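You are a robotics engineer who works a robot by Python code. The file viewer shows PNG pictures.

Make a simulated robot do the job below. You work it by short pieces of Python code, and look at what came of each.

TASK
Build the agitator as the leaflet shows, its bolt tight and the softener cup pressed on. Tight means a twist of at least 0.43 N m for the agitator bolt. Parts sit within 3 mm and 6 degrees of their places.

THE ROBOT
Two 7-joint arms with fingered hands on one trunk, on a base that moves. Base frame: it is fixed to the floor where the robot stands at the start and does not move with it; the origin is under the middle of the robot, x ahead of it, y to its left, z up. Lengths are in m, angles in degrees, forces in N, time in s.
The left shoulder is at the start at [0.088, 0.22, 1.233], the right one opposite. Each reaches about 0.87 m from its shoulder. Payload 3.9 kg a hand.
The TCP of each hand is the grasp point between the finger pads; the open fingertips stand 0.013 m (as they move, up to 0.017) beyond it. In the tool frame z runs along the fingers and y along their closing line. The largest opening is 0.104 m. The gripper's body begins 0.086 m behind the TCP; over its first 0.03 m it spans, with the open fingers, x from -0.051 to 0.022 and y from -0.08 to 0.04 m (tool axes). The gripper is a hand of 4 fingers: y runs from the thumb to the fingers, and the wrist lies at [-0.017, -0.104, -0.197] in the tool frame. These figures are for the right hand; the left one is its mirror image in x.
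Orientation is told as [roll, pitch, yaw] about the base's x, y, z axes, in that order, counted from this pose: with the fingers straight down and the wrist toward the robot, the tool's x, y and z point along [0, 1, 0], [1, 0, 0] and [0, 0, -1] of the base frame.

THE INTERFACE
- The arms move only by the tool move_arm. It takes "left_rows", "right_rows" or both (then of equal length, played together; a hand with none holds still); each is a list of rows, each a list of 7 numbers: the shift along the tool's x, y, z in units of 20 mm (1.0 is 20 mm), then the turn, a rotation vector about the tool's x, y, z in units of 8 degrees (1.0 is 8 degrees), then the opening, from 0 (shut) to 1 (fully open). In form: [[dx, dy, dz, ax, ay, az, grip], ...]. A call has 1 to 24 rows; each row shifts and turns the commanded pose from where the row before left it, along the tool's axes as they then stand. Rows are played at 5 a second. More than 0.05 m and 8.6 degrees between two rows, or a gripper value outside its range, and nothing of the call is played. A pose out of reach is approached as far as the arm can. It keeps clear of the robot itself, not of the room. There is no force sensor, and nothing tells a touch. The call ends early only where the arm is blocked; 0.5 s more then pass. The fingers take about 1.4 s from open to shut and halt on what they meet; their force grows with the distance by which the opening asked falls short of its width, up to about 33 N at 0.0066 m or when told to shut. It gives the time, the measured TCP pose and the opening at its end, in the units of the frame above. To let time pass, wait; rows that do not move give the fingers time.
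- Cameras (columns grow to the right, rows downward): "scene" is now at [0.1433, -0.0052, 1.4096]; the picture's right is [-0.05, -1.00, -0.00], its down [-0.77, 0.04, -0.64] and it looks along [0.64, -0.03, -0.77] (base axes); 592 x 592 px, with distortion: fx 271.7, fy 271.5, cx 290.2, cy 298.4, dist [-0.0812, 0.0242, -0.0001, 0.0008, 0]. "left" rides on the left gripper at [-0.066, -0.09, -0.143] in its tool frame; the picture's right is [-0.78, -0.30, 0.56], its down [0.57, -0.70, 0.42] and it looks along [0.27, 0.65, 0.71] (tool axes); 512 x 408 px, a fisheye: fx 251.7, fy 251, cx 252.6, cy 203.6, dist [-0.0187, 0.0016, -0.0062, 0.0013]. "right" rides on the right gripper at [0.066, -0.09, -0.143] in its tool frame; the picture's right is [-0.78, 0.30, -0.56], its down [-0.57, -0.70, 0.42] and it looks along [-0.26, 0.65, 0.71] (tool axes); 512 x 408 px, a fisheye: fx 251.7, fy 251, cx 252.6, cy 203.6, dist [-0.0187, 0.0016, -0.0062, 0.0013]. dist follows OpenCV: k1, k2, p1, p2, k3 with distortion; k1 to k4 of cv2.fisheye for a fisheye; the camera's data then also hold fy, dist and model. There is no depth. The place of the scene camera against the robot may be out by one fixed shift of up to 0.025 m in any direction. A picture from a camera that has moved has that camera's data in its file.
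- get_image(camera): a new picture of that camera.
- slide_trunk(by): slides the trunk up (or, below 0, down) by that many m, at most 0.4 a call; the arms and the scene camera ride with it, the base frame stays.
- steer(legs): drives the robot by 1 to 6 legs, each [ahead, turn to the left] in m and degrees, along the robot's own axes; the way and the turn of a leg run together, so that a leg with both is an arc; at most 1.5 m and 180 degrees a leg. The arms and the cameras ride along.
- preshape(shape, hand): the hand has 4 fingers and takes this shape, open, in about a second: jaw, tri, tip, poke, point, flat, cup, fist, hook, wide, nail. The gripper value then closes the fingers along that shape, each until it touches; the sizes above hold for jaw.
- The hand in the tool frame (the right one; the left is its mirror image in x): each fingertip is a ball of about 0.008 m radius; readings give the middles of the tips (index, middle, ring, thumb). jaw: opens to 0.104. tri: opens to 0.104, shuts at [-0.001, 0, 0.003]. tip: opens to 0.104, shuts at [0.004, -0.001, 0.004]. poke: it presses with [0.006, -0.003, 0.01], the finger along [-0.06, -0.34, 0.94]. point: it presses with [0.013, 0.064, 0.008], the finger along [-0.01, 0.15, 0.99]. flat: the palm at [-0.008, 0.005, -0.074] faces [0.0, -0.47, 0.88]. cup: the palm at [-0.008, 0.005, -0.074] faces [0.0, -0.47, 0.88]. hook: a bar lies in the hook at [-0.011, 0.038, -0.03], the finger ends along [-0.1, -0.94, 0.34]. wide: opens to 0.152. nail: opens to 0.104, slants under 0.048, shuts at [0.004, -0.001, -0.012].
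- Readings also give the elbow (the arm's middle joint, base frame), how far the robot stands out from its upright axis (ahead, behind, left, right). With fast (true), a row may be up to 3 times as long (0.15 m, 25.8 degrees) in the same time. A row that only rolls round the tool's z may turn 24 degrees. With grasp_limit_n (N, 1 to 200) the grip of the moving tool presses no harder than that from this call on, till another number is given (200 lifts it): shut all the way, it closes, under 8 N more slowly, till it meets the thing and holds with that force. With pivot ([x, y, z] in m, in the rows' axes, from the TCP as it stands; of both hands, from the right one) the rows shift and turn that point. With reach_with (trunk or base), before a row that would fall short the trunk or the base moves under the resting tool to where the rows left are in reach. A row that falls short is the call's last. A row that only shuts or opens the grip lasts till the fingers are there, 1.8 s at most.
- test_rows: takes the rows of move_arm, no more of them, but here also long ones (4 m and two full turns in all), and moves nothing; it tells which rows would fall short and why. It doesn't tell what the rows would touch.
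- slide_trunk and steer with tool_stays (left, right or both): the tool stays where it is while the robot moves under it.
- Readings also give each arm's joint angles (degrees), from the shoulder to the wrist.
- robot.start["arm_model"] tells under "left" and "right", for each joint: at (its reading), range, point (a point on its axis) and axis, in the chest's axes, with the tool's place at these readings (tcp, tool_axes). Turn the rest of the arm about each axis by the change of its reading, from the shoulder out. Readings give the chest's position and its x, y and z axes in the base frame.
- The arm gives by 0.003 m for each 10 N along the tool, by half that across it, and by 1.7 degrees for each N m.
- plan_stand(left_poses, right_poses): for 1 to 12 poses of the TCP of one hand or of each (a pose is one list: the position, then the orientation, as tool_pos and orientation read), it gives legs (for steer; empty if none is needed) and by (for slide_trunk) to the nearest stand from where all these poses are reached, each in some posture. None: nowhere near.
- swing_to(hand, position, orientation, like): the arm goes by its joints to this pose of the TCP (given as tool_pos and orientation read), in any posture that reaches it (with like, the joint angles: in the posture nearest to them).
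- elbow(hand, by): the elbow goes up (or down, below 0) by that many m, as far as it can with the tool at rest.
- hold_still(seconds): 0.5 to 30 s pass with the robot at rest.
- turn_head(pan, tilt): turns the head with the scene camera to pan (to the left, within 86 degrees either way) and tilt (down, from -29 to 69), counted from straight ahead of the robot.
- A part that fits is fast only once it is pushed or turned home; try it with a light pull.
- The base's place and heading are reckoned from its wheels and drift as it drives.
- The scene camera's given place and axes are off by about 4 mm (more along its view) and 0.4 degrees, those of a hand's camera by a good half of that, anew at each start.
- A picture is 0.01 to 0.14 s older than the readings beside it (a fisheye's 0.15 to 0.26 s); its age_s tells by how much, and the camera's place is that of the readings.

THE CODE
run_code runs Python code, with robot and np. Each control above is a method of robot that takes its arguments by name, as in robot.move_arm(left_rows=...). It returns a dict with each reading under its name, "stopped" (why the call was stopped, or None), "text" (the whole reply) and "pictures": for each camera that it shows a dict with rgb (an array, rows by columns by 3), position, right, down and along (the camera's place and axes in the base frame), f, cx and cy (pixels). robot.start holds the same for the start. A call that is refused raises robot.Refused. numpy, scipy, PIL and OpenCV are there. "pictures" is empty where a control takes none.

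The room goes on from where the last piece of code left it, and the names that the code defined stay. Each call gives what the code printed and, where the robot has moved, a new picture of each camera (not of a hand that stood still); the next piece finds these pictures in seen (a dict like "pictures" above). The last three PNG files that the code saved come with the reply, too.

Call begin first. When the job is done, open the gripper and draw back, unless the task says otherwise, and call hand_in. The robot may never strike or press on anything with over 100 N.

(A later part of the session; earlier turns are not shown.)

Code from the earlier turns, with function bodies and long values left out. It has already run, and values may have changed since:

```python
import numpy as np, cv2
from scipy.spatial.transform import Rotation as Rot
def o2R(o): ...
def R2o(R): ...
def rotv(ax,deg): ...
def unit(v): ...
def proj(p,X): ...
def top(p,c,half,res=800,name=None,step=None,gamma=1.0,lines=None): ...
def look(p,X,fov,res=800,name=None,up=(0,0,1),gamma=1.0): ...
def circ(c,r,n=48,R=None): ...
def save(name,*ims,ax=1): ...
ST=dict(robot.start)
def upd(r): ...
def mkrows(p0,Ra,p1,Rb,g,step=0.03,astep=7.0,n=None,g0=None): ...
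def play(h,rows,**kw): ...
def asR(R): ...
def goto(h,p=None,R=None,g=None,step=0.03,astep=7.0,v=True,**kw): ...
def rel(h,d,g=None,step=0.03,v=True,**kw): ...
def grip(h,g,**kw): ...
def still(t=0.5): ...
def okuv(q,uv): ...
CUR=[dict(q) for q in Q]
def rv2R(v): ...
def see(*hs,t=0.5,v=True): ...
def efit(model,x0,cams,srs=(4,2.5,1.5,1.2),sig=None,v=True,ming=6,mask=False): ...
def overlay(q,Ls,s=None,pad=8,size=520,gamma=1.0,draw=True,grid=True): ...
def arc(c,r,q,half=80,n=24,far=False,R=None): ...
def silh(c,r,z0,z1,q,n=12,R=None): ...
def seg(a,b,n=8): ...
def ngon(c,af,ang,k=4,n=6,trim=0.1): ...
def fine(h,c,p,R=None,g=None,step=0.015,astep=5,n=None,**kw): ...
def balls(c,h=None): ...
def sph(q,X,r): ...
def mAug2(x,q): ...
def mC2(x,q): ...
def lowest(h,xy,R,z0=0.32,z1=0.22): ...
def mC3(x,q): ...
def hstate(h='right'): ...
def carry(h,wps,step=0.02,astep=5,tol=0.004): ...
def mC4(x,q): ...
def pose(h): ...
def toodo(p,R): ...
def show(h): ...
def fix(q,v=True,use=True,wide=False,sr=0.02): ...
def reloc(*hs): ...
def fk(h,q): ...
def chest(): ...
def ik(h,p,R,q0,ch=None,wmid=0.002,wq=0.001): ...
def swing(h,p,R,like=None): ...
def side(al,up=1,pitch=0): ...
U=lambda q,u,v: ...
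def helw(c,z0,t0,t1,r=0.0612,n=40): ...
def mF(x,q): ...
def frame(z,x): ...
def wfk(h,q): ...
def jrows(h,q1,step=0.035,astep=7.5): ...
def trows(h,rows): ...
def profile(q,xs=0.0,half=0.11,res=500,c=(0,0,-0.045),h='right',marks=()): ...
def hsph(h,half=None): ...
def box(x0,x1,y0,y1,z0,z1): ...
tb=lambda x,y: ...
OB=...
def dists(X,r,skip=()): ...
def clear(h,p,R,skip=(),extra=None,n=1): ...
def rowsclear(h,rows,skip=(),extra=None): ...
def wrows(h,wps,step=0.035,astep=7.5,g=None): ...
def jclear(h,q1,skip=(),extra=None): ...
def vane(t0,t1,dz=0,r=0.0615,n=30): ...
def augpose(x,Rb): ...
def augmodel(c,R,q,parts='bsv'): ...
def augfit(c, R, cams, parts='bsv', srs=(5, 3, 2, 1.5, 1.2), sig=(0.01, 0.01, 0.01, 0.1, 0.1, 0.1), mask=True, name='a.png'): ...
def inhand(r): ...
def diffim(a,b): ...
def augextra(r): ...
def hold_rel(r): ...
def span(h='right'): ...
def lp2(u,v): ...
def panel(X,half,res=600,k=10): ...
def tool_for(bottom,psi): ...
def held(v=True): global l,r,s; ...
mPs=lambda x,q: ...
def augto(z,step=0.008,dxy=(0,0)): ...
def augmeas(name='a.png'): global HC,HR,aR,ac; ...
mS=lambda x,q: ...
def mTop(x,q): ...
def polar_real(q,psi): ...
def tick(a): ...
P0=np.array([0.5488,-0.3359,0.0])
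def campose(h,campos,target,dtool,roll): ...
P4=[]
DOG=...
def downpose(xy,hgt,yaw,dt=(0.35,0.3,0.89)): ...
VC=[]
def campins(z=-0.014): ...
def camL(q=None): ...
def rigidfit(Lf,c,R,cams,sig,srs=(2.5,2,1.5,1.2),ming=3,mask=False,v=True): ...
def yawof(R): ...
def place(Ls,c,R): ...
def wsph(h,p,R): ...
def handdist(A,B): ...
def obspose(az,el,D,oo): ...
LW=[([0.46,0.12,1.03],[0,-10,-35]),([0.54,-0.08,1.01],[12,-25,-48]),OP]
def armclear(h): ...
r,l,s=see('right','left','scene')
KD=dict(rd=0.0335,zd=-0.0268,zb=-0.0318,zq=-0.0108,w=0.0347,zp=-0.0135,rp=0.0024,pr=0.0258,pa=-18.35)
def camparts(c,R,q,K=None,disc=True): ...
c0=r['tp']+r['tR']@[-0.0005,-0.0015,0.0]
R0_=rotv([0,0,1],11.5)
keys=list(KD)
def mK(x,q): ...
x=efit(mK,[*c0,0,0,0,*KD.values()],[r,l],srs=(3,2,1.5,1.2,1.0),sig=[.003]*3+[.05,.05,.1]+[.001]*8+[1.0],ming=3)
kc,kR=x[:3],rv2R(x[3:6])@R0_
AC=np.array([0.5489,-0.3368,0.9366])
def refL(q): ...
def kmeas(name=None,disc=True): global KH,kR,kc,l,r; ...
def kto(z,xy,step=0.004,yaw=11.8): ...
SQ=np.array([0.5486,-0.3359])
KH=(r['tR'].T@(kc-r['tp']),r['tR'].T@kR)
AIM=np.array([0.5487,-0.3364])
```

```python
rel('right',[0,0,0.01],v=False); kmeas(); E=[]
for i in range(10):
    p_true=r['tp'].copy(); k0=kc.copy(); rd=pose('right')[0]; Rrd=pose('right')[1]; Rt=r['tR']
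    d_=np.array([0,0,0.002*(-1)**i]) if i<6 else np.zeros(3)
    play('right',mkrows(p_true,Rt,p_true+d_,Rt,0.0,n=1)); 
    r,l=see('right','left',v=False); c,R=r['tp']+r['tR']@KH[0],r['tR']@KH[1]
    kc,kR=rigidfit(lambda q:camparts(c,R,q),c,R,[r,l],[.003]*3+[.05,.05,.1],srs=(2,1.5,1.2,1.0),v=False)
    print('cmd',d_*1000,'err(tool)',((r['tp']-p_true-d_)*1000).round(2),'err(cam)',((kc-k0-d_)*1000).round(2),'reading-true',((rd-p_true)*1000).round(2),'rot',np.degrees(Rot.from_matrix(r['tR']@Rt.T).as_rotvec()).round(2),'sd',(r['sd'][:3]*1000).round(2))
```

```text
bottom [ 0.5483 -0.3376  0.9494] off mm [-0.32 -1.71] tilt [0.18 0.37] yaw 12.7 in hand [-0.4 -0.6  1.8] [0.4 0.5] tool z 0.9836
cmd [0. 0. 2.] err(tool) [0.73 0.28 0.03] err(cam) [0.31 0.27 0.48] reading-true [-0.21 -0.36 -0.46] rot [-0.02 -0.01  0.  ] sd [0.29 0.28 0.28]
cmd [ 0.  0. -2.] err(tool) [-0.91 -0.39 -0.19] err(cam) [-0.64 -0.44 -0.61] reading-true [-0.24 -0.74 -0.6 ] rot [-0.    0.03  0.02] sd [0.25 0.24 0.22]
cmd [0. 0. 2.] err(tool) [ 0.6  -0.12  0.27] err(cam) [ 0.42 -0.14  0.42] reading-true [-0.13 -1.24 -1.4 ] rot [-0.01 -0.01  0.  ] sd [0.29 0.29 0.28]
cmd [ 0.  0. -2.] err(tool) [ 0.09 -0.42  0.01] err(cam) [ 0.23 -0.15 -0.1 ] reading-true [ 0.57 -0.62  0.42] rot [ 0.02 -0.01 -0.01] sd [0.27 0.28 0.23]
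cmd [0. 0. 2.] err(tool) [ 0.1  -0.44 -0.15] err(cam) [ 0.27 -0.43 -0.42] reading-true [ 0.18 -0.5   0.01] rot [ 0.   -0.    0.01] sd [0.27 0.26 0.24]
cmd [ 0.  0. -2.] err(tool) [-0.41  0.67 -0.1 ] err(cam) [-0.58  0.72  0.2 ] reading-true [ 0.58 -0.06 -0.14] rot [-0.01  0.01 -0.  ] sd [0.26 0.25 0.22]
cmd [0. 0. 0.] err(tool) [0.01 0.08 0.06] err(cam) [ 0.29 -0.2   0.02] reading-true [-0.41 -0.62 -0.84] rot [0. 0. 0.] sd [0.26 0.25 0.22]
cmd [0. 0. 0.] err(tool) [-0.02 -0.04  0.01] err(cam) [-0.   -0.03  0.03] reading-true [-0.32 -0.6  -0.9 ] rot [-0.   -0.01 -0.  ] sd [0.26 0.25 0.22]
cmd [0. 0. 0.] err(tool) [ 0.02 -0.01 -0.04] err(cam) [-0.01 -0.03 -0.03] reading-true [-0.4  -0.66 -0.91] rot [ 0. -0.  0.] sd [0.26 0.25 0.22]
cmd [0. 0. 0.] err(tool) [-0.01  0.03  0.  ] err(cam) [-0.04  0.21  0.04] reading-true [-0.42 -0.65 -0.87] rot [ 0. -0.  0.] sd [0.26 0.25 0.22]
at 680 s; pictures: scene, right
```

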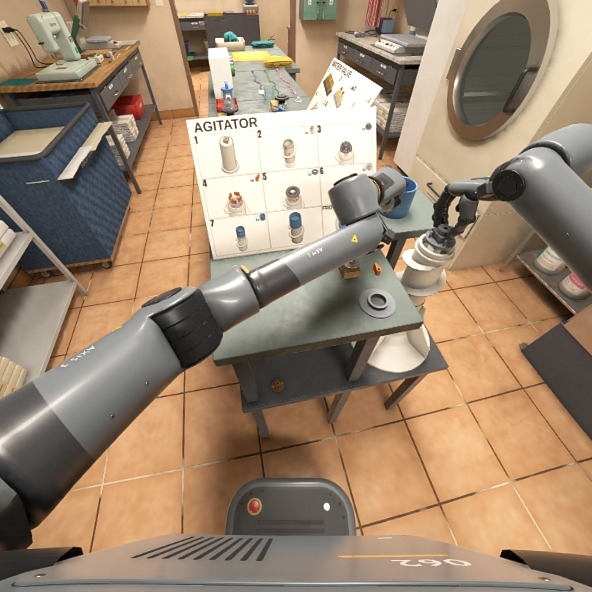

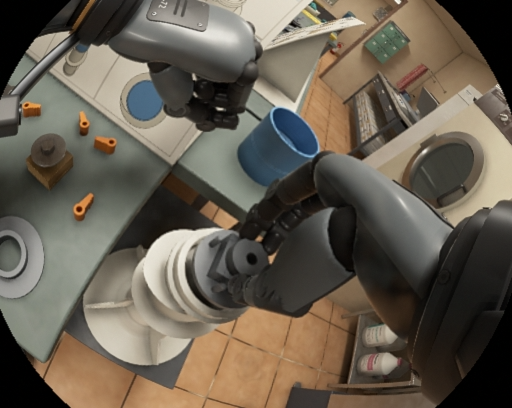

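```python
KD['zb']=-0.0327
kmeas(); kto(0.9385,AIM); b=kmeas()
for i in range(3):
    if np.linalg.norm(b[:2]-AIM)<0.0005: break
    fine('right',r,r['tp']+np.r_[AIM-b[:2],0],None); b=kmeas()
H0=KH
for z,aim in ((0.936,AIM),(0.9335,SQ),(0.931,SQ),(0.928,SQ)):
    fine('right',r,r['tp']+np.r_[0.7*(aim-b[:2]),z-b[2]],None,step=0.0015); b=kmeas('a.png',disc=z>0.932)
    if np.degrees(np.linalg.norm(KH[1][:2,2]-H0[1][:2,2]))>2.5 or abs(KH[0][2]-H0[0][2])>0.0012: print('contact'); break
```

```text
bottom [ 0.5481 -0.3379  0.9491] off mm [-0.46 -2.04] tilt [0.95 0.85] yaw 11.7 in hand [-0.1 -0.4  1.7] [0.7 1.3] tool z 0.9835
bottom [ 0.548  -0.3371  0.9388] off mm [-0.56 -1.24] tilt [0.23 0.37] yaw 12.0 in hand [-0.2 -0.2  2. ] [0.8 1.1] tool z 0.9734
bottom [ 0.5492 -0.3362  0.9387] off mm [ 0.62 -0.26] tilt [0.29 0.2 ] yaw 12.2 in hand [-0.2 -0.4  1.8] [0.6 1.1] tool z 0.9732
bottom [ 0.548  -0.3368  0.9382] off mm [-0.58 -0.92] tilt [0.72 0.47] yaw 13.0 in hand [-0.5 -0.6  1.5] [0.8 1.6] tool z 0.9725
bottom [ 0.5484 -0.3372  0.9388] off mm [-0.18 -1.33] tilt [0.66 0.51] yaw 13.1 in hand [-0.5 -0.4  1.8] [0.8 1.5] tool z 0.9733
bottom [ 0.5491 -0.3361  0.9359] off mm [ 0.51 -0.24] tilt [-0.02  1.14] yaw 12.3 in hand [-0.2 -0.4  1.9] [1.6 1. ] tool z 0.9705
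bottom [ 0.5487 -0.336   0.9334] off mm [ 0.12 -0.09] tilt [-0.06  1.26] yaw 12.1 in hand [-0.3 -0.4  2. ] [1.7 1. ] tool z 0.9681
bottom [ 0.549  -0.3354  0.9318] off mm [0.37 0.47] tilt [0.02 0.95] yaw 12.7 in hand [-0.3 -0.7  1.6] [1.4 1. ] tool z 0.9661
bottom [ 0.5484 -0.3363  0.9279] off mm [-0.15 -0.37] tilt [0.72 0.91] yaw 11.3 in hand [-0.3 -0.5  1.9] [1.1 2.1] tool z 0.9624
at 690 s; pictures: scene, right, a.png
```

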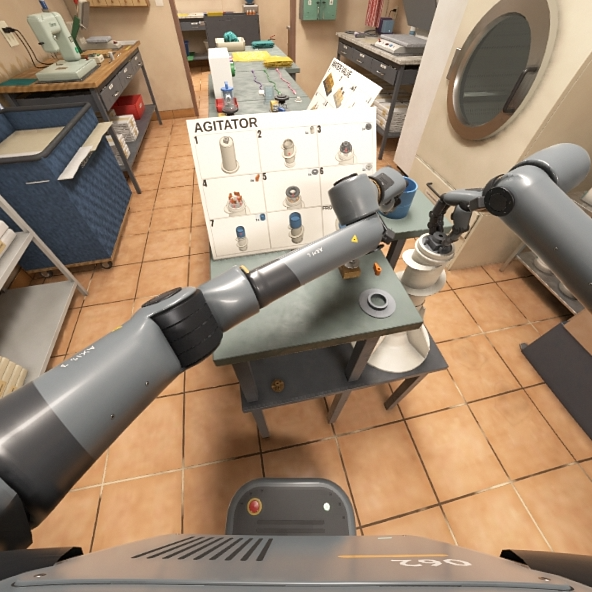

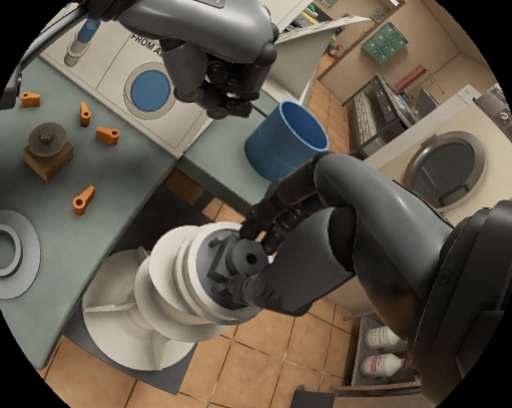

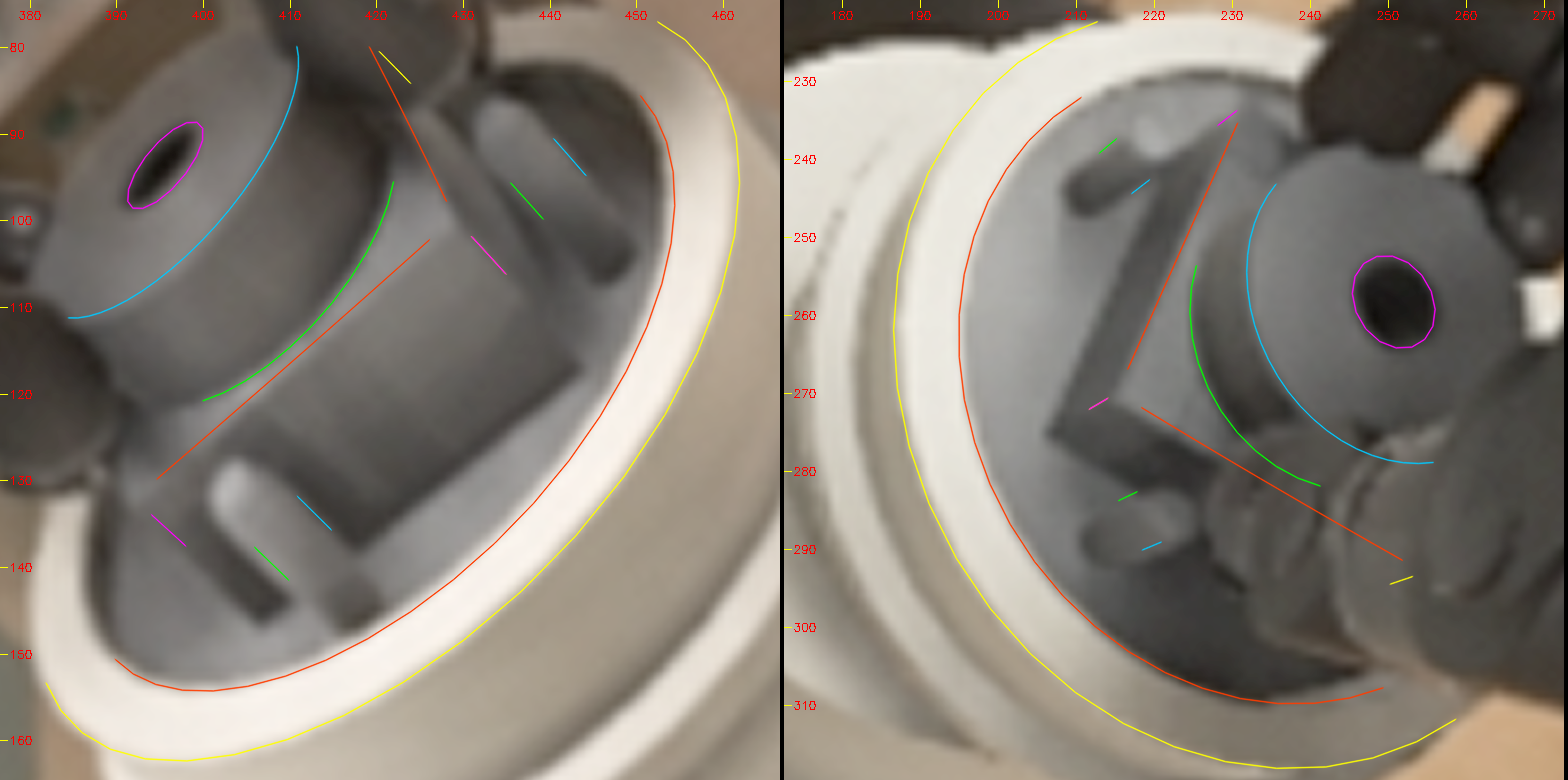

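```python
for z in (0.923,0.919,0.916,0.9135):
    fine('right',r,r['tp']+np.r_[0.5*(SQ-b[:2]),z-b[2]],None,step=0.0015); b=kmeas('a.png',disc=False)
    if b[2]-z>0.0012: print('stopped short'); break
hstate()
```

```text
bottom [ 0.5484 -0.3364  0.9227] off mm [-0.24 -0.55] tilt [0.63 0.93] yaw 12.8 in hand [-0.3 -0.4  1.7] [1.2 2. ] tool z 0.9571
bottom [ 0.5484 -0.3363  0.9193] off mm [-0.17 -0.42] tilt [0.24 1.92] yaw 13.6 in hand [-0.2 -0.5  1.4] [2.2 1.9] tool z 0.9534
bottom [ 0.549  -0.3361  0.9165] off mm [ 0.39 -0.17] tilt [-0.28  1.59] yaw 12.6 in hand [-0.5 -0.5  1.4] [2.  1.3] tool z 0.9507
bottom [ 0.5492 -0.3358  0.916 ] off mm [0.56 0.13] tilt [-0.13  0.78] yaw 12.5 in hand [-0.7 -0.9  1.1] [1.1 1.4] tool z 0.9498
stopped short
t 696.0 gap 0.0236 tips mm [[8.2, 20.2, 3.6], [-11.5, 19.0, 4.2], [-29.9, -4.2, -66.1], [0.4, -23.5, 2.8]]
at 696 s; pictures: scene, right, a.png
```

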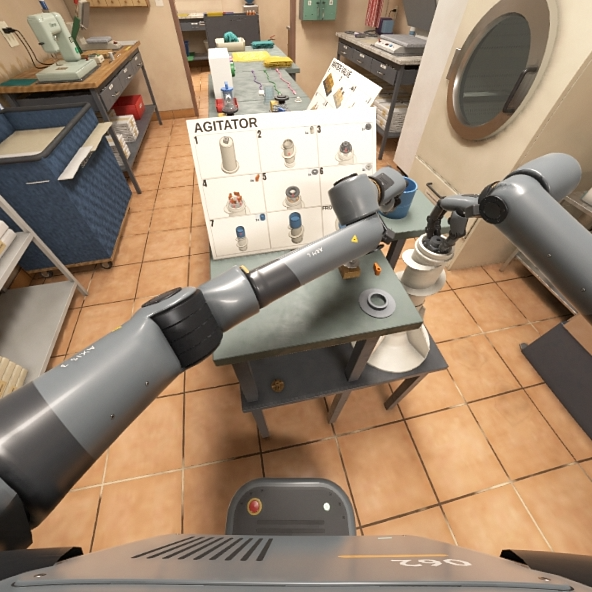

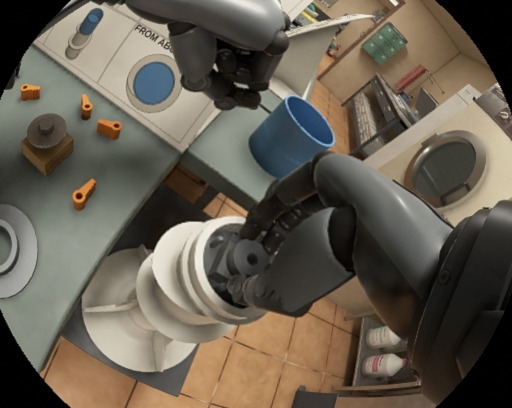

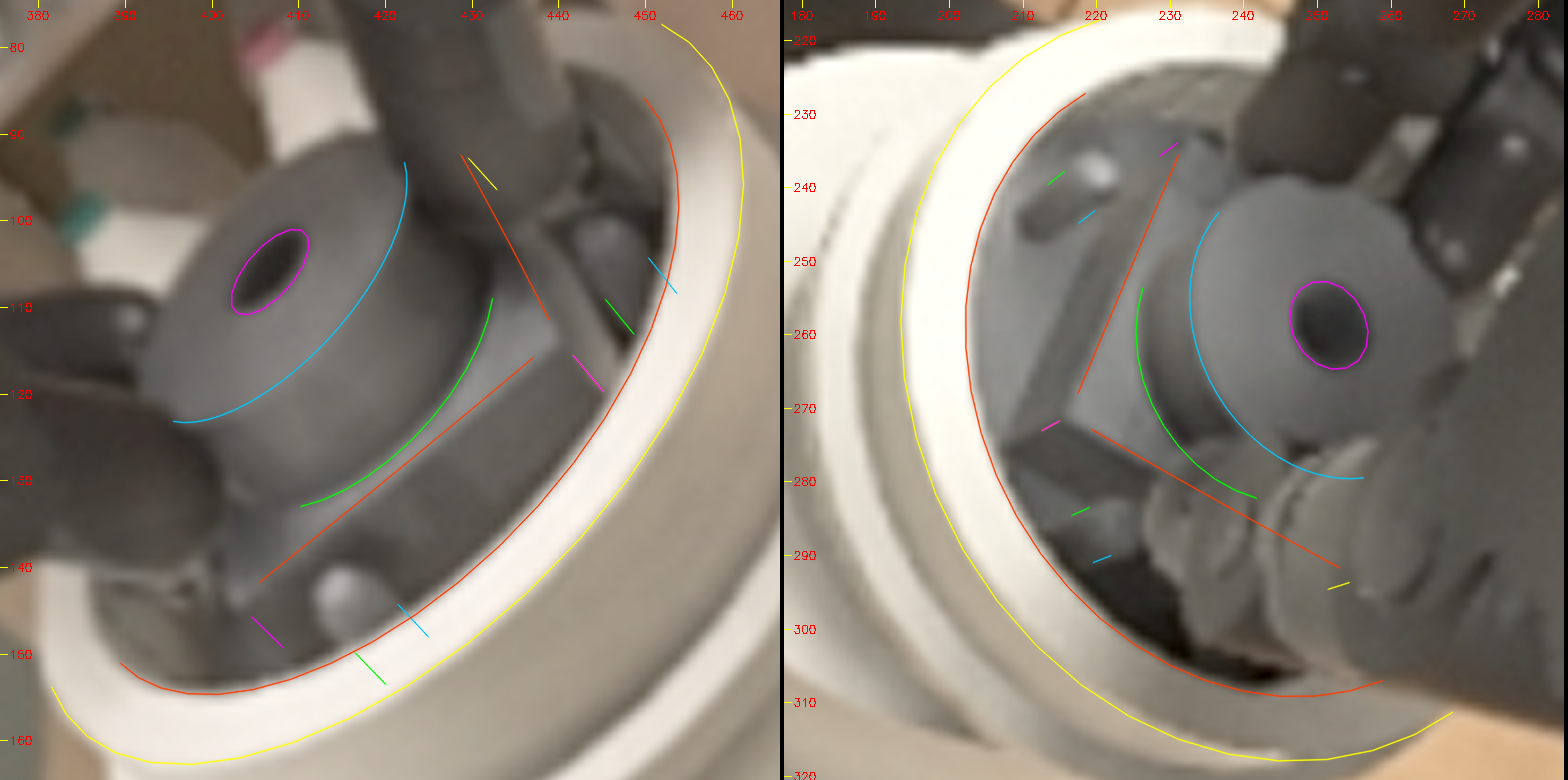

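```python
rel('right',[0,0,0.001],v=False); grip('right',0.36); still(0.5); rel('right',[0,0,0.03],step=0.008,v=False)
goto('right',[0.615,-0.41,0.985],[0,0,5]); r1,l1=see('right','left')
goto('right',[0.57,-0.42,0.975],[0,0,10]); r2=see('right')
KC=np.array([0.5487,-0.336,0.9487]); KR=rotv([0,0,1],11.8)
def camtop(q):
    d=KR.T@(q['position']-KC)
    L=[circ([0,0,0],0.0046,16),circ([0,0,0],0.0157,32)]+ngon([0,0,KD['zq']],KD['w'],0)
    return L if q['cam']=='right' else camparts(KC,KR,q,disc=False)
KC,KR=rigidfit(camtop,KC,KR,[r1,r2,l1],[.002]*3+[.02,.02,.05],srs=(1.5,1.2,1.0)); print(KC,yawof(KR),np.degrees(KR[:2,2]))
xa_=efit(lambda x,q:[circ(x,0.0346),circ(x,0.0412)],AC,[r1,r2,l1],srs=(2,1.5,1.2)); AC=xa_
save('a.png',top(r1,[*KC[:2],0.9352],0.045,780),top(r2,[*KC[:2],0.9352],0.045,780))
```

```text
right gap 0.0369 tips [[0.009, 0.0268, 0.0049], [-0.011, 0.0293, 0.0044], [-0.0303, -0.0076, -0.0542], [-0.0002, -0.028, 0.0022]]
right pos [ 0.6152 -0.4107  0.9814] ori [0.5 0.2 5. ] gap 0.036 q [43.7, 59.2, -22.1, 80.0, 60.7, -70.8, 10.9] elb [ 0.172 -0.438  1.082] t 701.0
   err mm [ 0.2 -0.7 -3.6] deg 0.54
[right #236] n=3 res=0.15 corr mm [-0.3  0.8  0.3] yaw 0.03 sd [0.3  0.41 0.41] tool [ 0.6144 -0.4092  0.9823] [0.35 0.09 5.05]
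[left #237] n=9 res=0.12 corr mm [-0.3 -0.5  1.3] yaw 0.02 sd [0.34 0.11 0.12] tool [ 0.6489 -0.224   0.978 ] [ 21.83 -31.26 -54.17]
right pos [ 0.5683 -0.4176  0.9778] ori [-0.4 -0.1 10.1] gap 0.036 q [33.1, 66.1, -16.6, 91.2, 66.3, -69.5, 8.3] elb [ 0.13  -0.47   1.084] t 702.3
   err mm [-1.7  2.4  2.8] deg 0.43
[right #238] n=7 res=0.17 corr mm [-0.2  0.9  0.7] yaw 0.03 sd [0.31 0.4  0.32] tool [ 0.5682 -0.4181  0.978 ] [-0.29  0.03 10.05]
fit [ 0.5484 -0.3361  0.9483 -0.0076 -0.0012  0.0033] sd*1000 [0.06 0.06 0.09 6.45 5.23 5.68] n 222 / 244 med 0.28
[ 0.5484 -0.3361  0.9483] 11.990796230806891 [-0.0691  0.4369]
fit [ 0.5491 -0.337   0.9365] sd*1000 [0.04 0.05 0.06] n 267 / 288 med 0.24
at 703 s; pictures: scene, right, a.png
```

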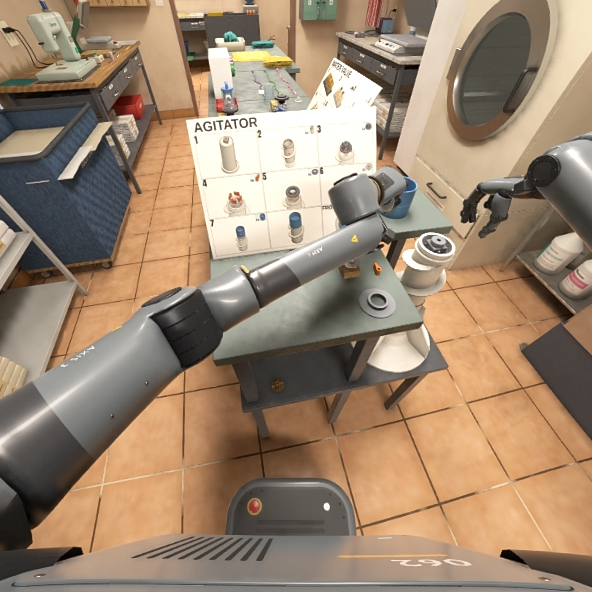

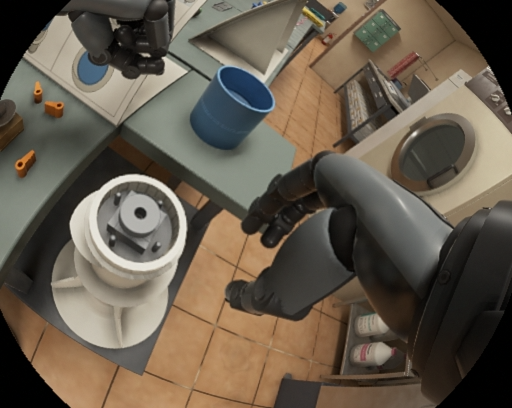

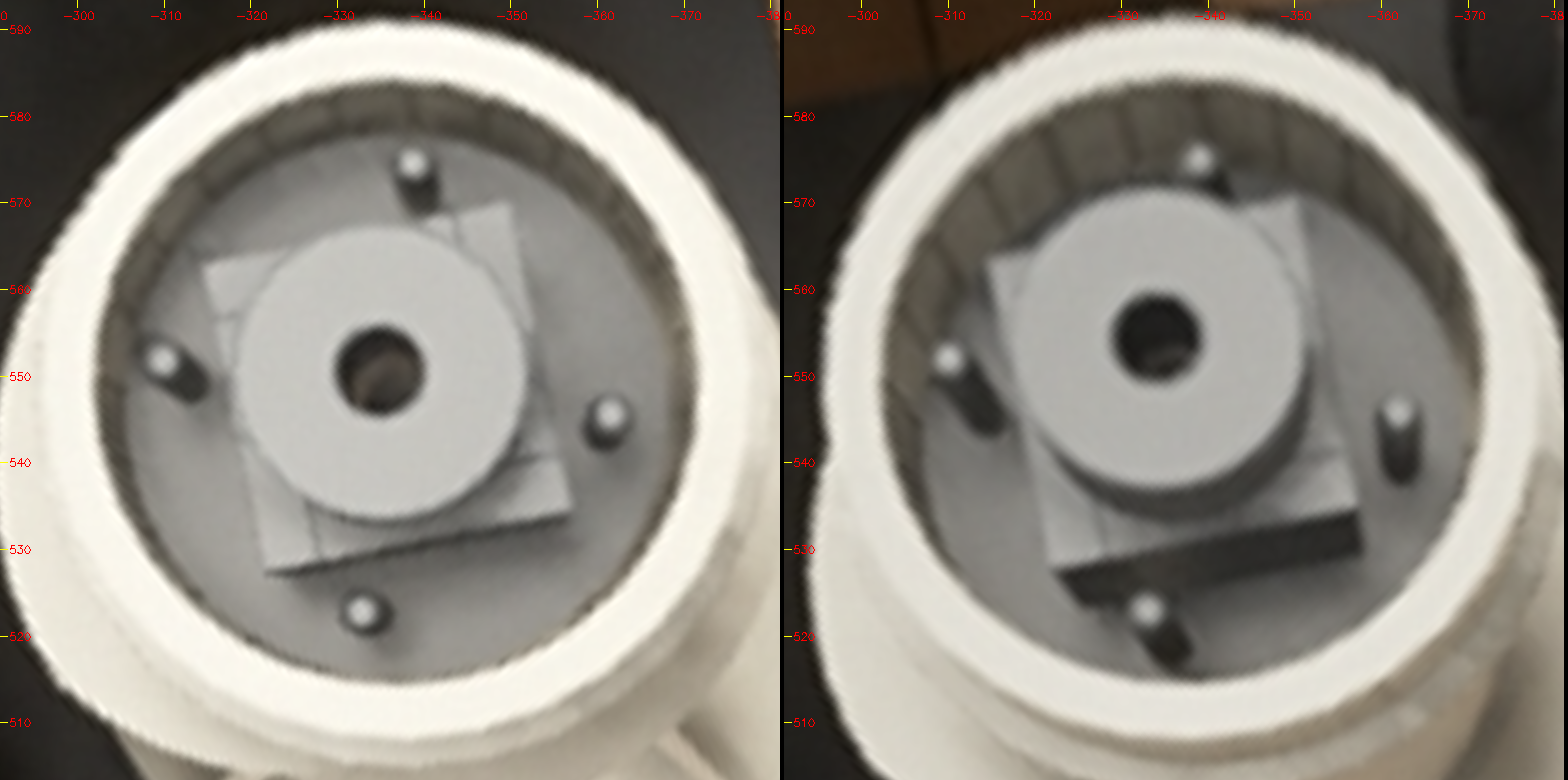

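```python
KC[:2]=[0.5485,-0.3360]
PIN=[np.array([KC[0]+0.026*np.cos(a),KC[1]+0.026*np.sin(a),0.9358]) for a in np.radians(-6.6+90*np.arange(4))]; DIRS=100.5+90*np.arange(4)
OB['post']=('cyl',P0[:2],0.045,0.5,0.9365); OB['boss']=('cyl',P0[:2],0.016,0.5,0.9485)
def lout():
    for w in (LW[1],([0.47,0.10,1.03],[0,-10,-35])): play('left',wrows('left',[w]))
    show('left')
def lin():
    for w in LW[1:]: play('left',wrows('left',[w]))
    show('left'); print(armclear('left'))
lout()
DD=dict(rh=0.0058,ro=0.0028,L=0.0205,bl=0.0042,br=0.0042,tl=0.002,tr=0.002,H=0.0146)
def dogparts(c,R,q,D=None,bottom=True):
    """origin: hole centre on the top face; x toward the tip"""
    D=D or DD; d=R.T@(q['position']-c); Q_={'position':d}; H=D['H']; out=[circ([0,0,0],D['ro'],14)]
    t=np.radians(np.linspace(58,302,22)); hub=np.stack([D['rh']*np.cos(t),D['rh']*np.sin(t),0*t],1); out.append(hub)
    sl=lambda z,a=0.33,b=0.93:seg([D['L']*a,D['bl']+(D['tl']-D['bl'])*(a-.2)/.8,z],[D['L']*b,D['bl']+(D['tl']-D['bl'])*(b-.2)/.8,z],9)
    sr=lambda z,a=0.33,b=0.93:seg([D['L']*a,-(D['br']+(D['tr']-D['br'])*(a-.2)/.8),z],[D['L']*b,-(D['br']+(D['tr']-D['br'])*(b-.2)/.8),z],9)
    tp=lambda z:seg([D['L'],-0.0012,z],[D['L'],0.0012,z],3)
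    out+=[sl(0),sr(0),tp(0)]; u=unit(d[:2]); az=np.degrees(np.arctan2(u[1],u[0]))
    if np.hypot(d[0],d[1])>0.25*abs(d[2]):
        if bottom:
            tt=np.linspace(58,302,22); k=np.cos(np.radians(tt-az))>0.25
            if k.sum()>2 and np.all(np.diff(np.nonzero(k)[0])==1): out.append(hub[k]-[0,0,H])
            if u[1]>0.3: out.append(sl(-H))
            if u[1]<-0.3: out.append(sr(-H))
            if u[0]>0.5: out.append(tp(-H))
        zb=-H+0.0015 if bottom else -0.007
        for sg in(1,-1):
            a=np.radians(az+90*sg); n=np.array([np.cos(a),np.sin(a)]); cand=[np.array([D['L'],D['tl']]),np.array([D['L'],-D['tr']]),D['rh']*n]
            e=cand[int(np.argmax([np.round(w@n,4) for w in [np.array([0.0205,0.002]),np.array([0.0205,-0.002]),0.0058*n]]))]
            out.append(seg([*e,-0.0015],[*e,zb],8))
    return out
DY=[-40.,70.,126.,11.]; dcams=[VC[0],VC[1],VC[2],CUR[0],CUR[1],CUR[4],CUR[5],CUR[6],CUR[12],P4[0]]
def vis(q,X): 
    uv=proj(q,X); return okuv(q,uv+np.array([[-14,-14],[14,14],[-14,14],[14,-14],[0,0]]))
keys=list(DD); vq={id(q):[i for i in range(4) if vis(q,DOG[i])] for q in dcams}; print(list(vq.values()))
dcams=[q for q in dcams if vq[id(q)]]
def mD(x,q):
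    D=dict(zip(keys,x[13:])); D['tr']=D['tl']; out=[]
    for i in vq[id(q)]: out+=place(dogparts(DOG[i],rotv([0,0,1],DY[i]),q,D),[x[3*i],x[3*i+1],x[12]],rv2R([0,0,x[3*i+2]]))
    return out
x=efit(mD,[v for i in range(4) for v in (*DOG[i][:2],np.radians(DY[i]))]+[0.8968]+list(DD.values()),dcams,srs=(1.5,1.2,1.0),sig=[1]*13+[0.001]*8)
DD=dict(zip(keys,x[13:])); DD['tr']=DD['tl']; print({k:round(v*1000,2) for k,v in DD.items()})
DOG=[np.array([x[3*i],x[3*i+1],x[12]]) for i in range(4)]; DY=[np.degrees(x[3*i+2]) for i in range(4)]; print(DOG,DY)
save('a.png',*[overlay(VC[1],place(dogparts(DOG[i],rotv([0,0,1],DY[i]),VC[1]),DOG[i],rotv([0,0,1],DY[i])),size=390,pad=4) for i in range(4)])
```

```text
left pos [0.4698 0.0973 1.0338] ori [  0.2  -9.8 -34.9] gap 0.0 q [37.6, 53.1, -26.4, 128.8, 53.7, -75.3, 28.3] elb [0.167 0.424 1.044] t 706.2
[[0, 1], [0, 1, 2, 3], [0, 3], [0, 1, 2, 3], [0, 1, 2, 3], [0, 1, 2, 3], [1, 2, 3], [1, 2, 3], [1, 2, 3], []]
fit [ 0.5222 -0.0406 -0.732   0.5723 -0.116   1.2412  0.5843 -0.158   2.2228  0.5064 -0.2016  0.1903  0.8964  0.006   0.003   0.0206  0.0045  0.0043  0.0023
  0.002   0.0152] sd*1000 [0.06 0.05 5.56 0.06 0.05 4.84 0.07 0.05 5.15 0.05 0.04 4.53 0.07 0.03 0.03 0.06 0.09 0.1  0.06 1.   0.07] n 2287 / 2438 med 0.12
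{'rh': np.float64(5.95), 'ro': np.float64(2.96), 'L': np.float64(20.65), 'bl': np.float64(4.47), 'br': np.float64(4.32), 'tl': np.float64(2.29), 'tr': np.float64(2.29), 'H': np.float64(15.22)}
[array([ 0.5222, -0.0406,  0.8964]), array([ 0.5723, -0.116 ,  0.8964]), array([ 0.5843, -0.158 ,  0.8964]), array([ 0.5064, -0.2016,  0.8964])] [np.float64(-41.94121758990821), np.float64(71.1170534240061), np.float64(127.35882969421544), np.float64(10.9008580685884)]
at 706 s; pictures: scene, left, a.png
```

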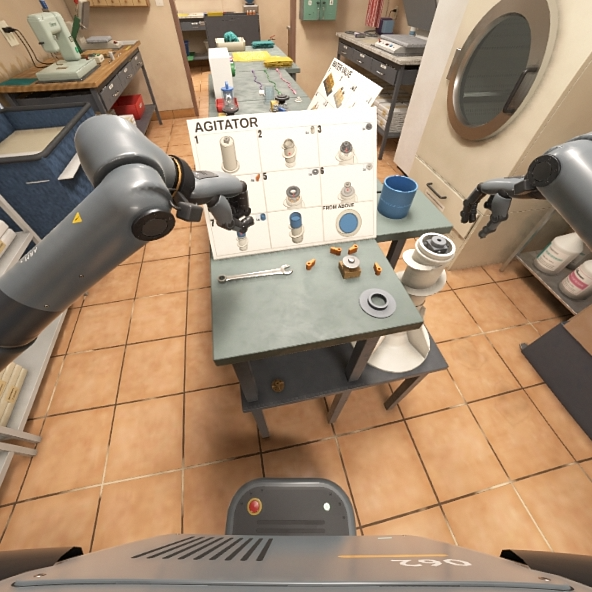

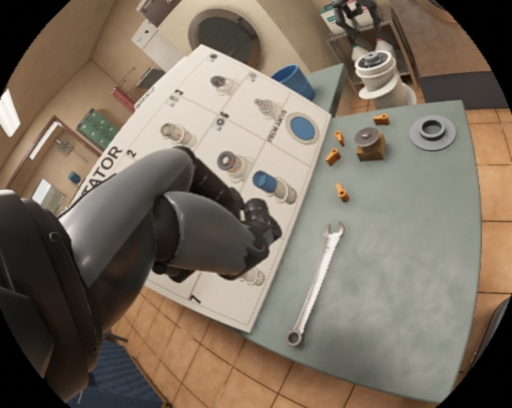

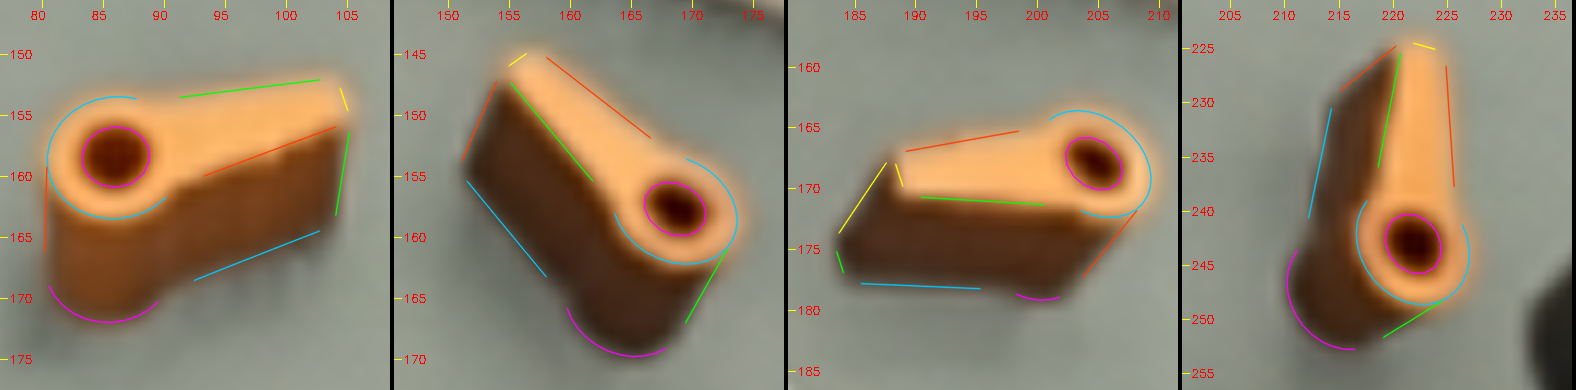

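```python
def occl(rc):
    """spheres of the right hand in a fingertip pinch, world frame"""
    tips=np.array(rc['st']['right_fingertips']); S=[]
    def chain(P_,rs):
        for (a,b),(ra,rb) in zip(zip(P_[:-1],P_[1:]),zip(rs[:-1],rs[1:])):
            a,b=np.array(a),np.array(b)
            for u in np.linspace(0,1,max(2,int(np.linalg.norm(b-a)/0.003))): S.append([*(a+(b-a)*u),ra+(rb-ra)*u])
    for i in (0,1):
        t=tips[i]
        if t[2]>-0.02: chain([t,t+[0,0.010,-0.015],[t[0]+0.002,0.028+0.45*t[1],-0.036],[t[0]+0.003,0.03,-0.08]],[0.0085,0.009,0.0095,0.01])
    t=tips[3]; chain([t,t+[0,-0.010,-0.019],[0,-0.034+0.35*t[1],-0.052],[0,-0.028,-0.095]],[0.0095,0.0105,0.016,0.019])
    S=np.array(S); return rc['tp']+S[:,:3]@rc['tR'].T,S[:,3]
def seen_mask(q,X,O):
    d=X-q['position']; L=np.linalg.norm(d,axis=1); d=d/L[:,None]; w=O[0]-q['position']; t=d@w.T
    perp=np.sqrt(np.maximum((w**2).sum(1)[None]-t**2,0)); return ~((perp<O[1][None])&(t<L[:,None]+0.002)).any(1)
def visible(q,Lw,O,cyl=()):
    out=[]
    for L in Lw:
        k=seen_mask(q,L,O) if O is not None else np.ones(len(L),bool)
        for c_,rad,z0,z1 in cyl:
            u=np.linspace(0.004,0.07,34); d=q['position']-L; d/=np.linalg.norm(d,axis=1)[:,None]; Y=L[:,None]+u[None,:,None]*d[:,None]
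            k&=~((np.hypot(Y[...,0]-c_[0],Y[...,1]-c_[1])<rad)&(Y[...,2]>z0)&(Y[...,2]<z1)).any(1)
        i=0
        while i<len(L):
            j=i
            while j<len(L) and k[j]: j+=1
            if j-i>=2: out.append(L[i:j])
            i=j+1
    return out
upd(robot.preshape(shape='tip',hand='right')); play('right',[[0,0,0,0,0,0,0.235]]); still(1.5); hstate()
TI=np.array([0.0083,0.0185,0.0041]); TT=np.array([0.0,-0.0208,0.0031])
def dogframe(flip):
    e=unit(TI-TT)*(-1 if flip else 1); z=np.array([0,0,-1.]); z=unit(z-e*(z@e)); Rd=np.array([e,np.cross(z,e),z]).T
    mid=(TI+TT)/2; return mid-e*(DD['L']-DD['rh'])/2+z*DEPTH,Rd
DEPTH=0.0025
def tool_for_dog(c,yaw,H): Rt=rotv([0,0,1],yaw)@H[1].T; return np.array(c)-Rt@H[0],Rt
for i in range(4):
    for flip in (0,1):
        p,R=tool_for_dog(DOG[i],DY[i],dogframe(flip)); print(i,flip,R2o(R).round(),clear('right',p,R,skip=('table',),n=2),ik('right',p,R,ST['right_joint angles'])[:2])
for k in range(4):
    for flip in (0,1):
        p,R=tool_for_dog(PIN[k]+[0,0,0.012],DIRS[k],dogframe(flip)); print('pin',k,flip,R2o(R).round(),clear('right',p,R,skip=('post',),n=2),ik('right',p,R,ST['right_joint angles'])[:2])
```

```text
t 710.4 gap 0.0252 tips mm [[7.7, 19.0, 4.3], [-11.0, -4.1, -45.1], [-30.1, -7.1, -53.6], [0.1, -21.7, 2.7]]
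0 0 [  0.  -1. -54.] [('bolt', 0.014), ('leaflet', 0.044)] (array([ 87.,  34., -92.,  94.,  62., -97., 134.]), 0.0)
0 1 [  0.  -1. 126.] [('bolt', 0.038), ('leaflet', 0.04)] (array([ 72.,  26., -52.,  53., 106., -95., -87.]), 0.0)
1 0 [ 0. -1. 59.] [('leaflet', 0.003), ('bolt', 0.014)] (array([ 51.,  43., -41.,  86.,  77., -64., -20.]), 0.0)
1 1 [   0.   -1. -121.] [('leaflet', -0.018), ('bolt', 0.002)] (array([  89.,    3.,  -93.,   21.,   89., -112.,  153.]), 1.8)
2 0 [  0.  -1. 115.] [('leaflet', 0.012), ('bolt', 0.015)] (array([  78.,   21.,  -37.,   21.,   92., -101., -101.]), 1.3)
2 1 [  0.  -1. -65.] [('bolt', 0.014), ('leaflet', 0.02)] (array([ 80.,  41., -87.,  86.,  59., -97., 128.]), 0.0)
3 0 [ 0. -1. -1.] [('ring', 0.025), ('auger', 0.03)] (array([ 33.,  59., -41., 117.,  34., -73.,  58.]), 0.0)
3 1 [  0.  -1. 179.] [('bolt', 0.0), ('ring', 0.026)] (array([  82.,   33.,  -80.,   48.,  115., -115., -145.]), 0.0)
pin 0 0 [ 0. -1. 89.] [('boss', 0.007), ('auger', 0.021)] (array([ 66.,  50., -38.,  45., 105., -96., -81.]), 0.0)
pin 0 1 [  0.  -1. -91.] [('boss', 0.007), ('auger', 0.021)] (array([  53.,   -1.,   17.,   62.,  -49., -108.,   78.]), 0.0)
pin 1 0 [  0.  -1. 179.] [('boss', 0.007), ('auger', 0.021)] (array([  94.,   30., -120.,   25.,  140., -115., -171.]), 6.0)
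pin 1 1 [ 0. -1. -1.] [('boss', 0.007), ('auger', 0.021)] (array([ 33.,  70., -32., 110.,  51., -66.,  45.]), 0.0)
pin 2 0 [  0.  -1. -91.] [('boss', 0.008), ('auger', 0.021)] (array([  46.,   -5.,   18.,   77.,  -54., -110.,   70.]), 0.0)
pin 2 1 [ 0. -1. 89.] [('boss', 0.007), ('auger', 0.021)] (array([ 54.,  62., -35.,  68., 111., -92., -73.]), 0.0)
pin 3 0 [ 0. -1. -1.] [('boss', 0.007), ('auger', 0.021)] (array([ 31.,  72., -29., 104.,  56., -63.,  37.]), 0.0)
pin 3 1 [  0.  -1. 179.] [('boss', 0.007), ('auger', 0.021)] (array([  90.,   36., -105.,   28.,  124., -115., -172.]), 12.2)
at 710 s; pictures: scene, right
```

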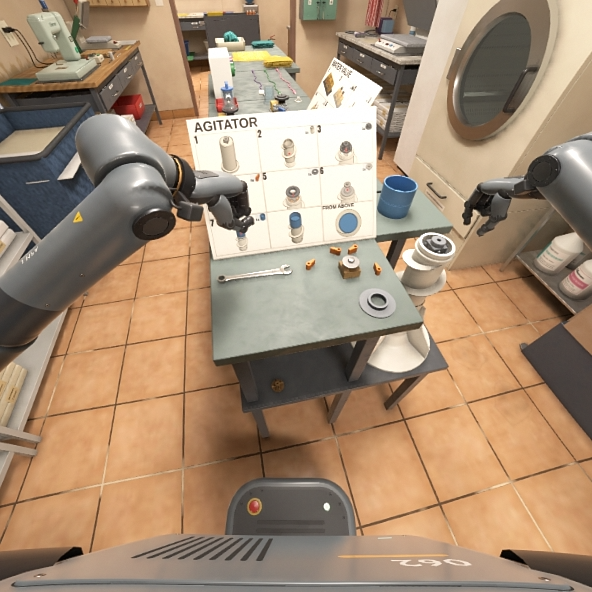

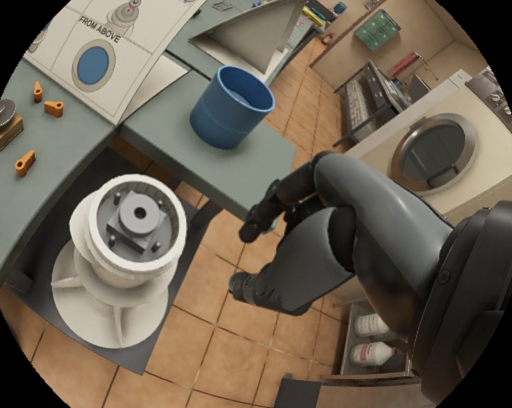

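```python
def settle_to(p,R,tol=0.0004,n=4,step=0.006):
    global r
    for i in range(n):
        fine('right',r,p,R,step=step,astep=3); r=see('right',v=False); e=r['tp']-p
        if np.linalg.norm(e)<tol*1.3: break
    print('settled, err mm',(e*1000).round(2),'deg',np.degrees(Rot.from_matrix(r['tR']@asR(R).T).as_rotvec()).round(2),'sd',(r['sd'][:3]*1000).round(2))
def dogshow(c,R,cams,name='a.png',size=760,extra=()):
    save(name,*[overlay(q,place(dogparts(c,R,q),c,R)+[sph(q,b,0.008) for b in (balls(r)[0],balls(r)[3])]+list(extra),size=size,gamma=0.75,pad=6) for q in cams])
def approach_dog(i,H):
    global r
    p,R=tool_for_dog(DOG[i],DY[i],H); p0=pose('right')[0]
    rows=wrows('right',[([p0[0],p0[1],max(p0[2],0.985)],pose('right')[1]),([p[0]-0.02,p[1],0.985],R),(p+[0,0,0.03],R)],g=0.30); print(rowsclear('right',rows)); play('right',rows); show('right')
    r=see('right',t=1.0); settle_to(p+[0,0,0.014],R,n=2); hstate(); return p,R
DH=dogframe(0); gp,gR=approach_dog(3,DH)
dogshow(DOG[3],rotv([0,0,1],DY[3]),[r])
```

```text
{'post': 0.035, 'boss': 0.023, 'bolt': 0.031}
right pos [ 0.5146 -0.2027  0.9265] ori [ 0.3 -1.3 -0.9] gap 0.0313 q [31.6, 54.5, -33.8, 117.7, 34.7, -79.5, 53.2] elb [ 0.145 -0.431  1.025] t 712.9
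[right #239] n=47 res=0.06 corr mm [ 0.5 -0.7  0.6] yaw -0.01 sd [0.09 0.08 0.09] tool [ 0.5142 -0.2045  0.9279] [ 0.39 -1.43 -0.87]
settled, err mm [ 0.75  0.35 -0.33] deg [ 0.07 -0.06 -0.4 ] sd [0.09 0.08 0.09]
t 716.2 gap 0.0313 tips mm [[8.9, 23.7, 3.9], [-11.0, -4.1, -45.1], [-30.1, -7.1, -53.6], [-0.5, -23.3, 3.0]]
at 716 s; pictures: scene, right, a.png
```

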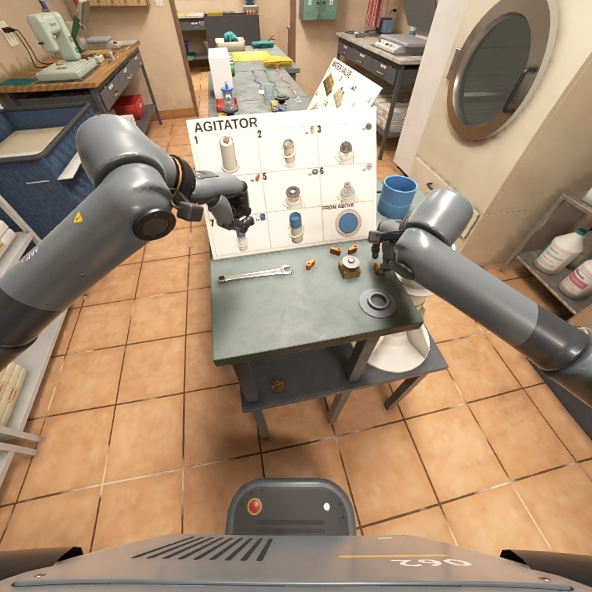

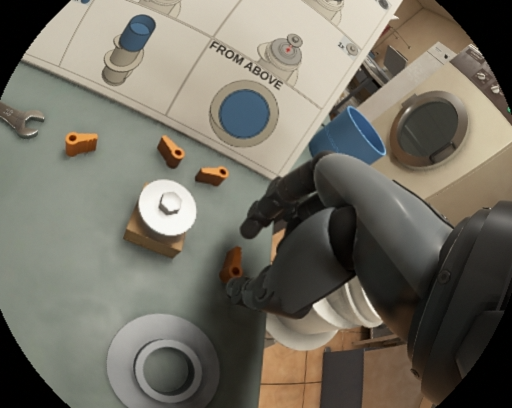

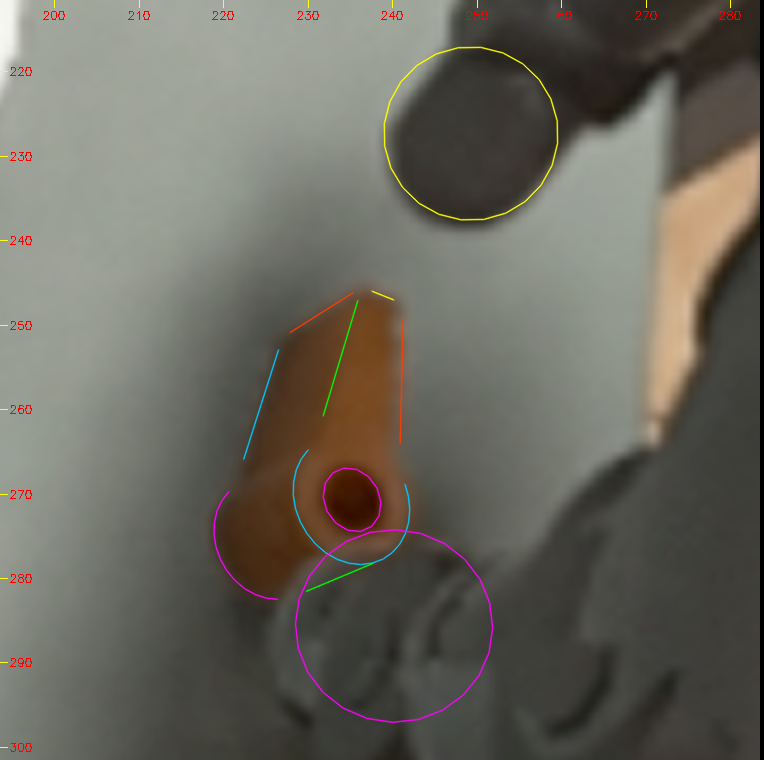

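```python
lp=([0.555,-0.015,0.955],o2R([15,-22,-50])); rows=wrows('left',[lp]); print(rowsclear('left',rows),handdist(wsph('left',*lp),wsph('right',gp,gR))); play('left',rows); print(armclear('left'))
settle_to(gp,gR,step=0.004); l=see('left'); hstate()
dogshow(DOG[3],rotv([0,0,1],DY[3]),[r,l])
```

```text
{'leaflet': 0.056} 0.10327047244928572
('table', 0.13)
settled, err mm [ 0.45 -0.61  0.09] deg [ 0.11 -0.02  0.11] sd [0.11 0.08 0.1 ]
[left #246] n=31 res=0.14 corr mm [ 0.6 -0.4  0.9] yaw 0.01 sd [0.1  0.11 0.07] tool [ 0.5553 -0.0144  0.9545] [ 14.6  -21.82 -49.77]
t 722.6 gap 0.0313 tips mm [[8.9, 23.7, 3.9], [-11.0, -4.1, -45.1], [-30.1, -7.1, -53.6], [-0.5, -23.3, 3.0]]
at 723 s; pictures: scene, right, left, a.png
```

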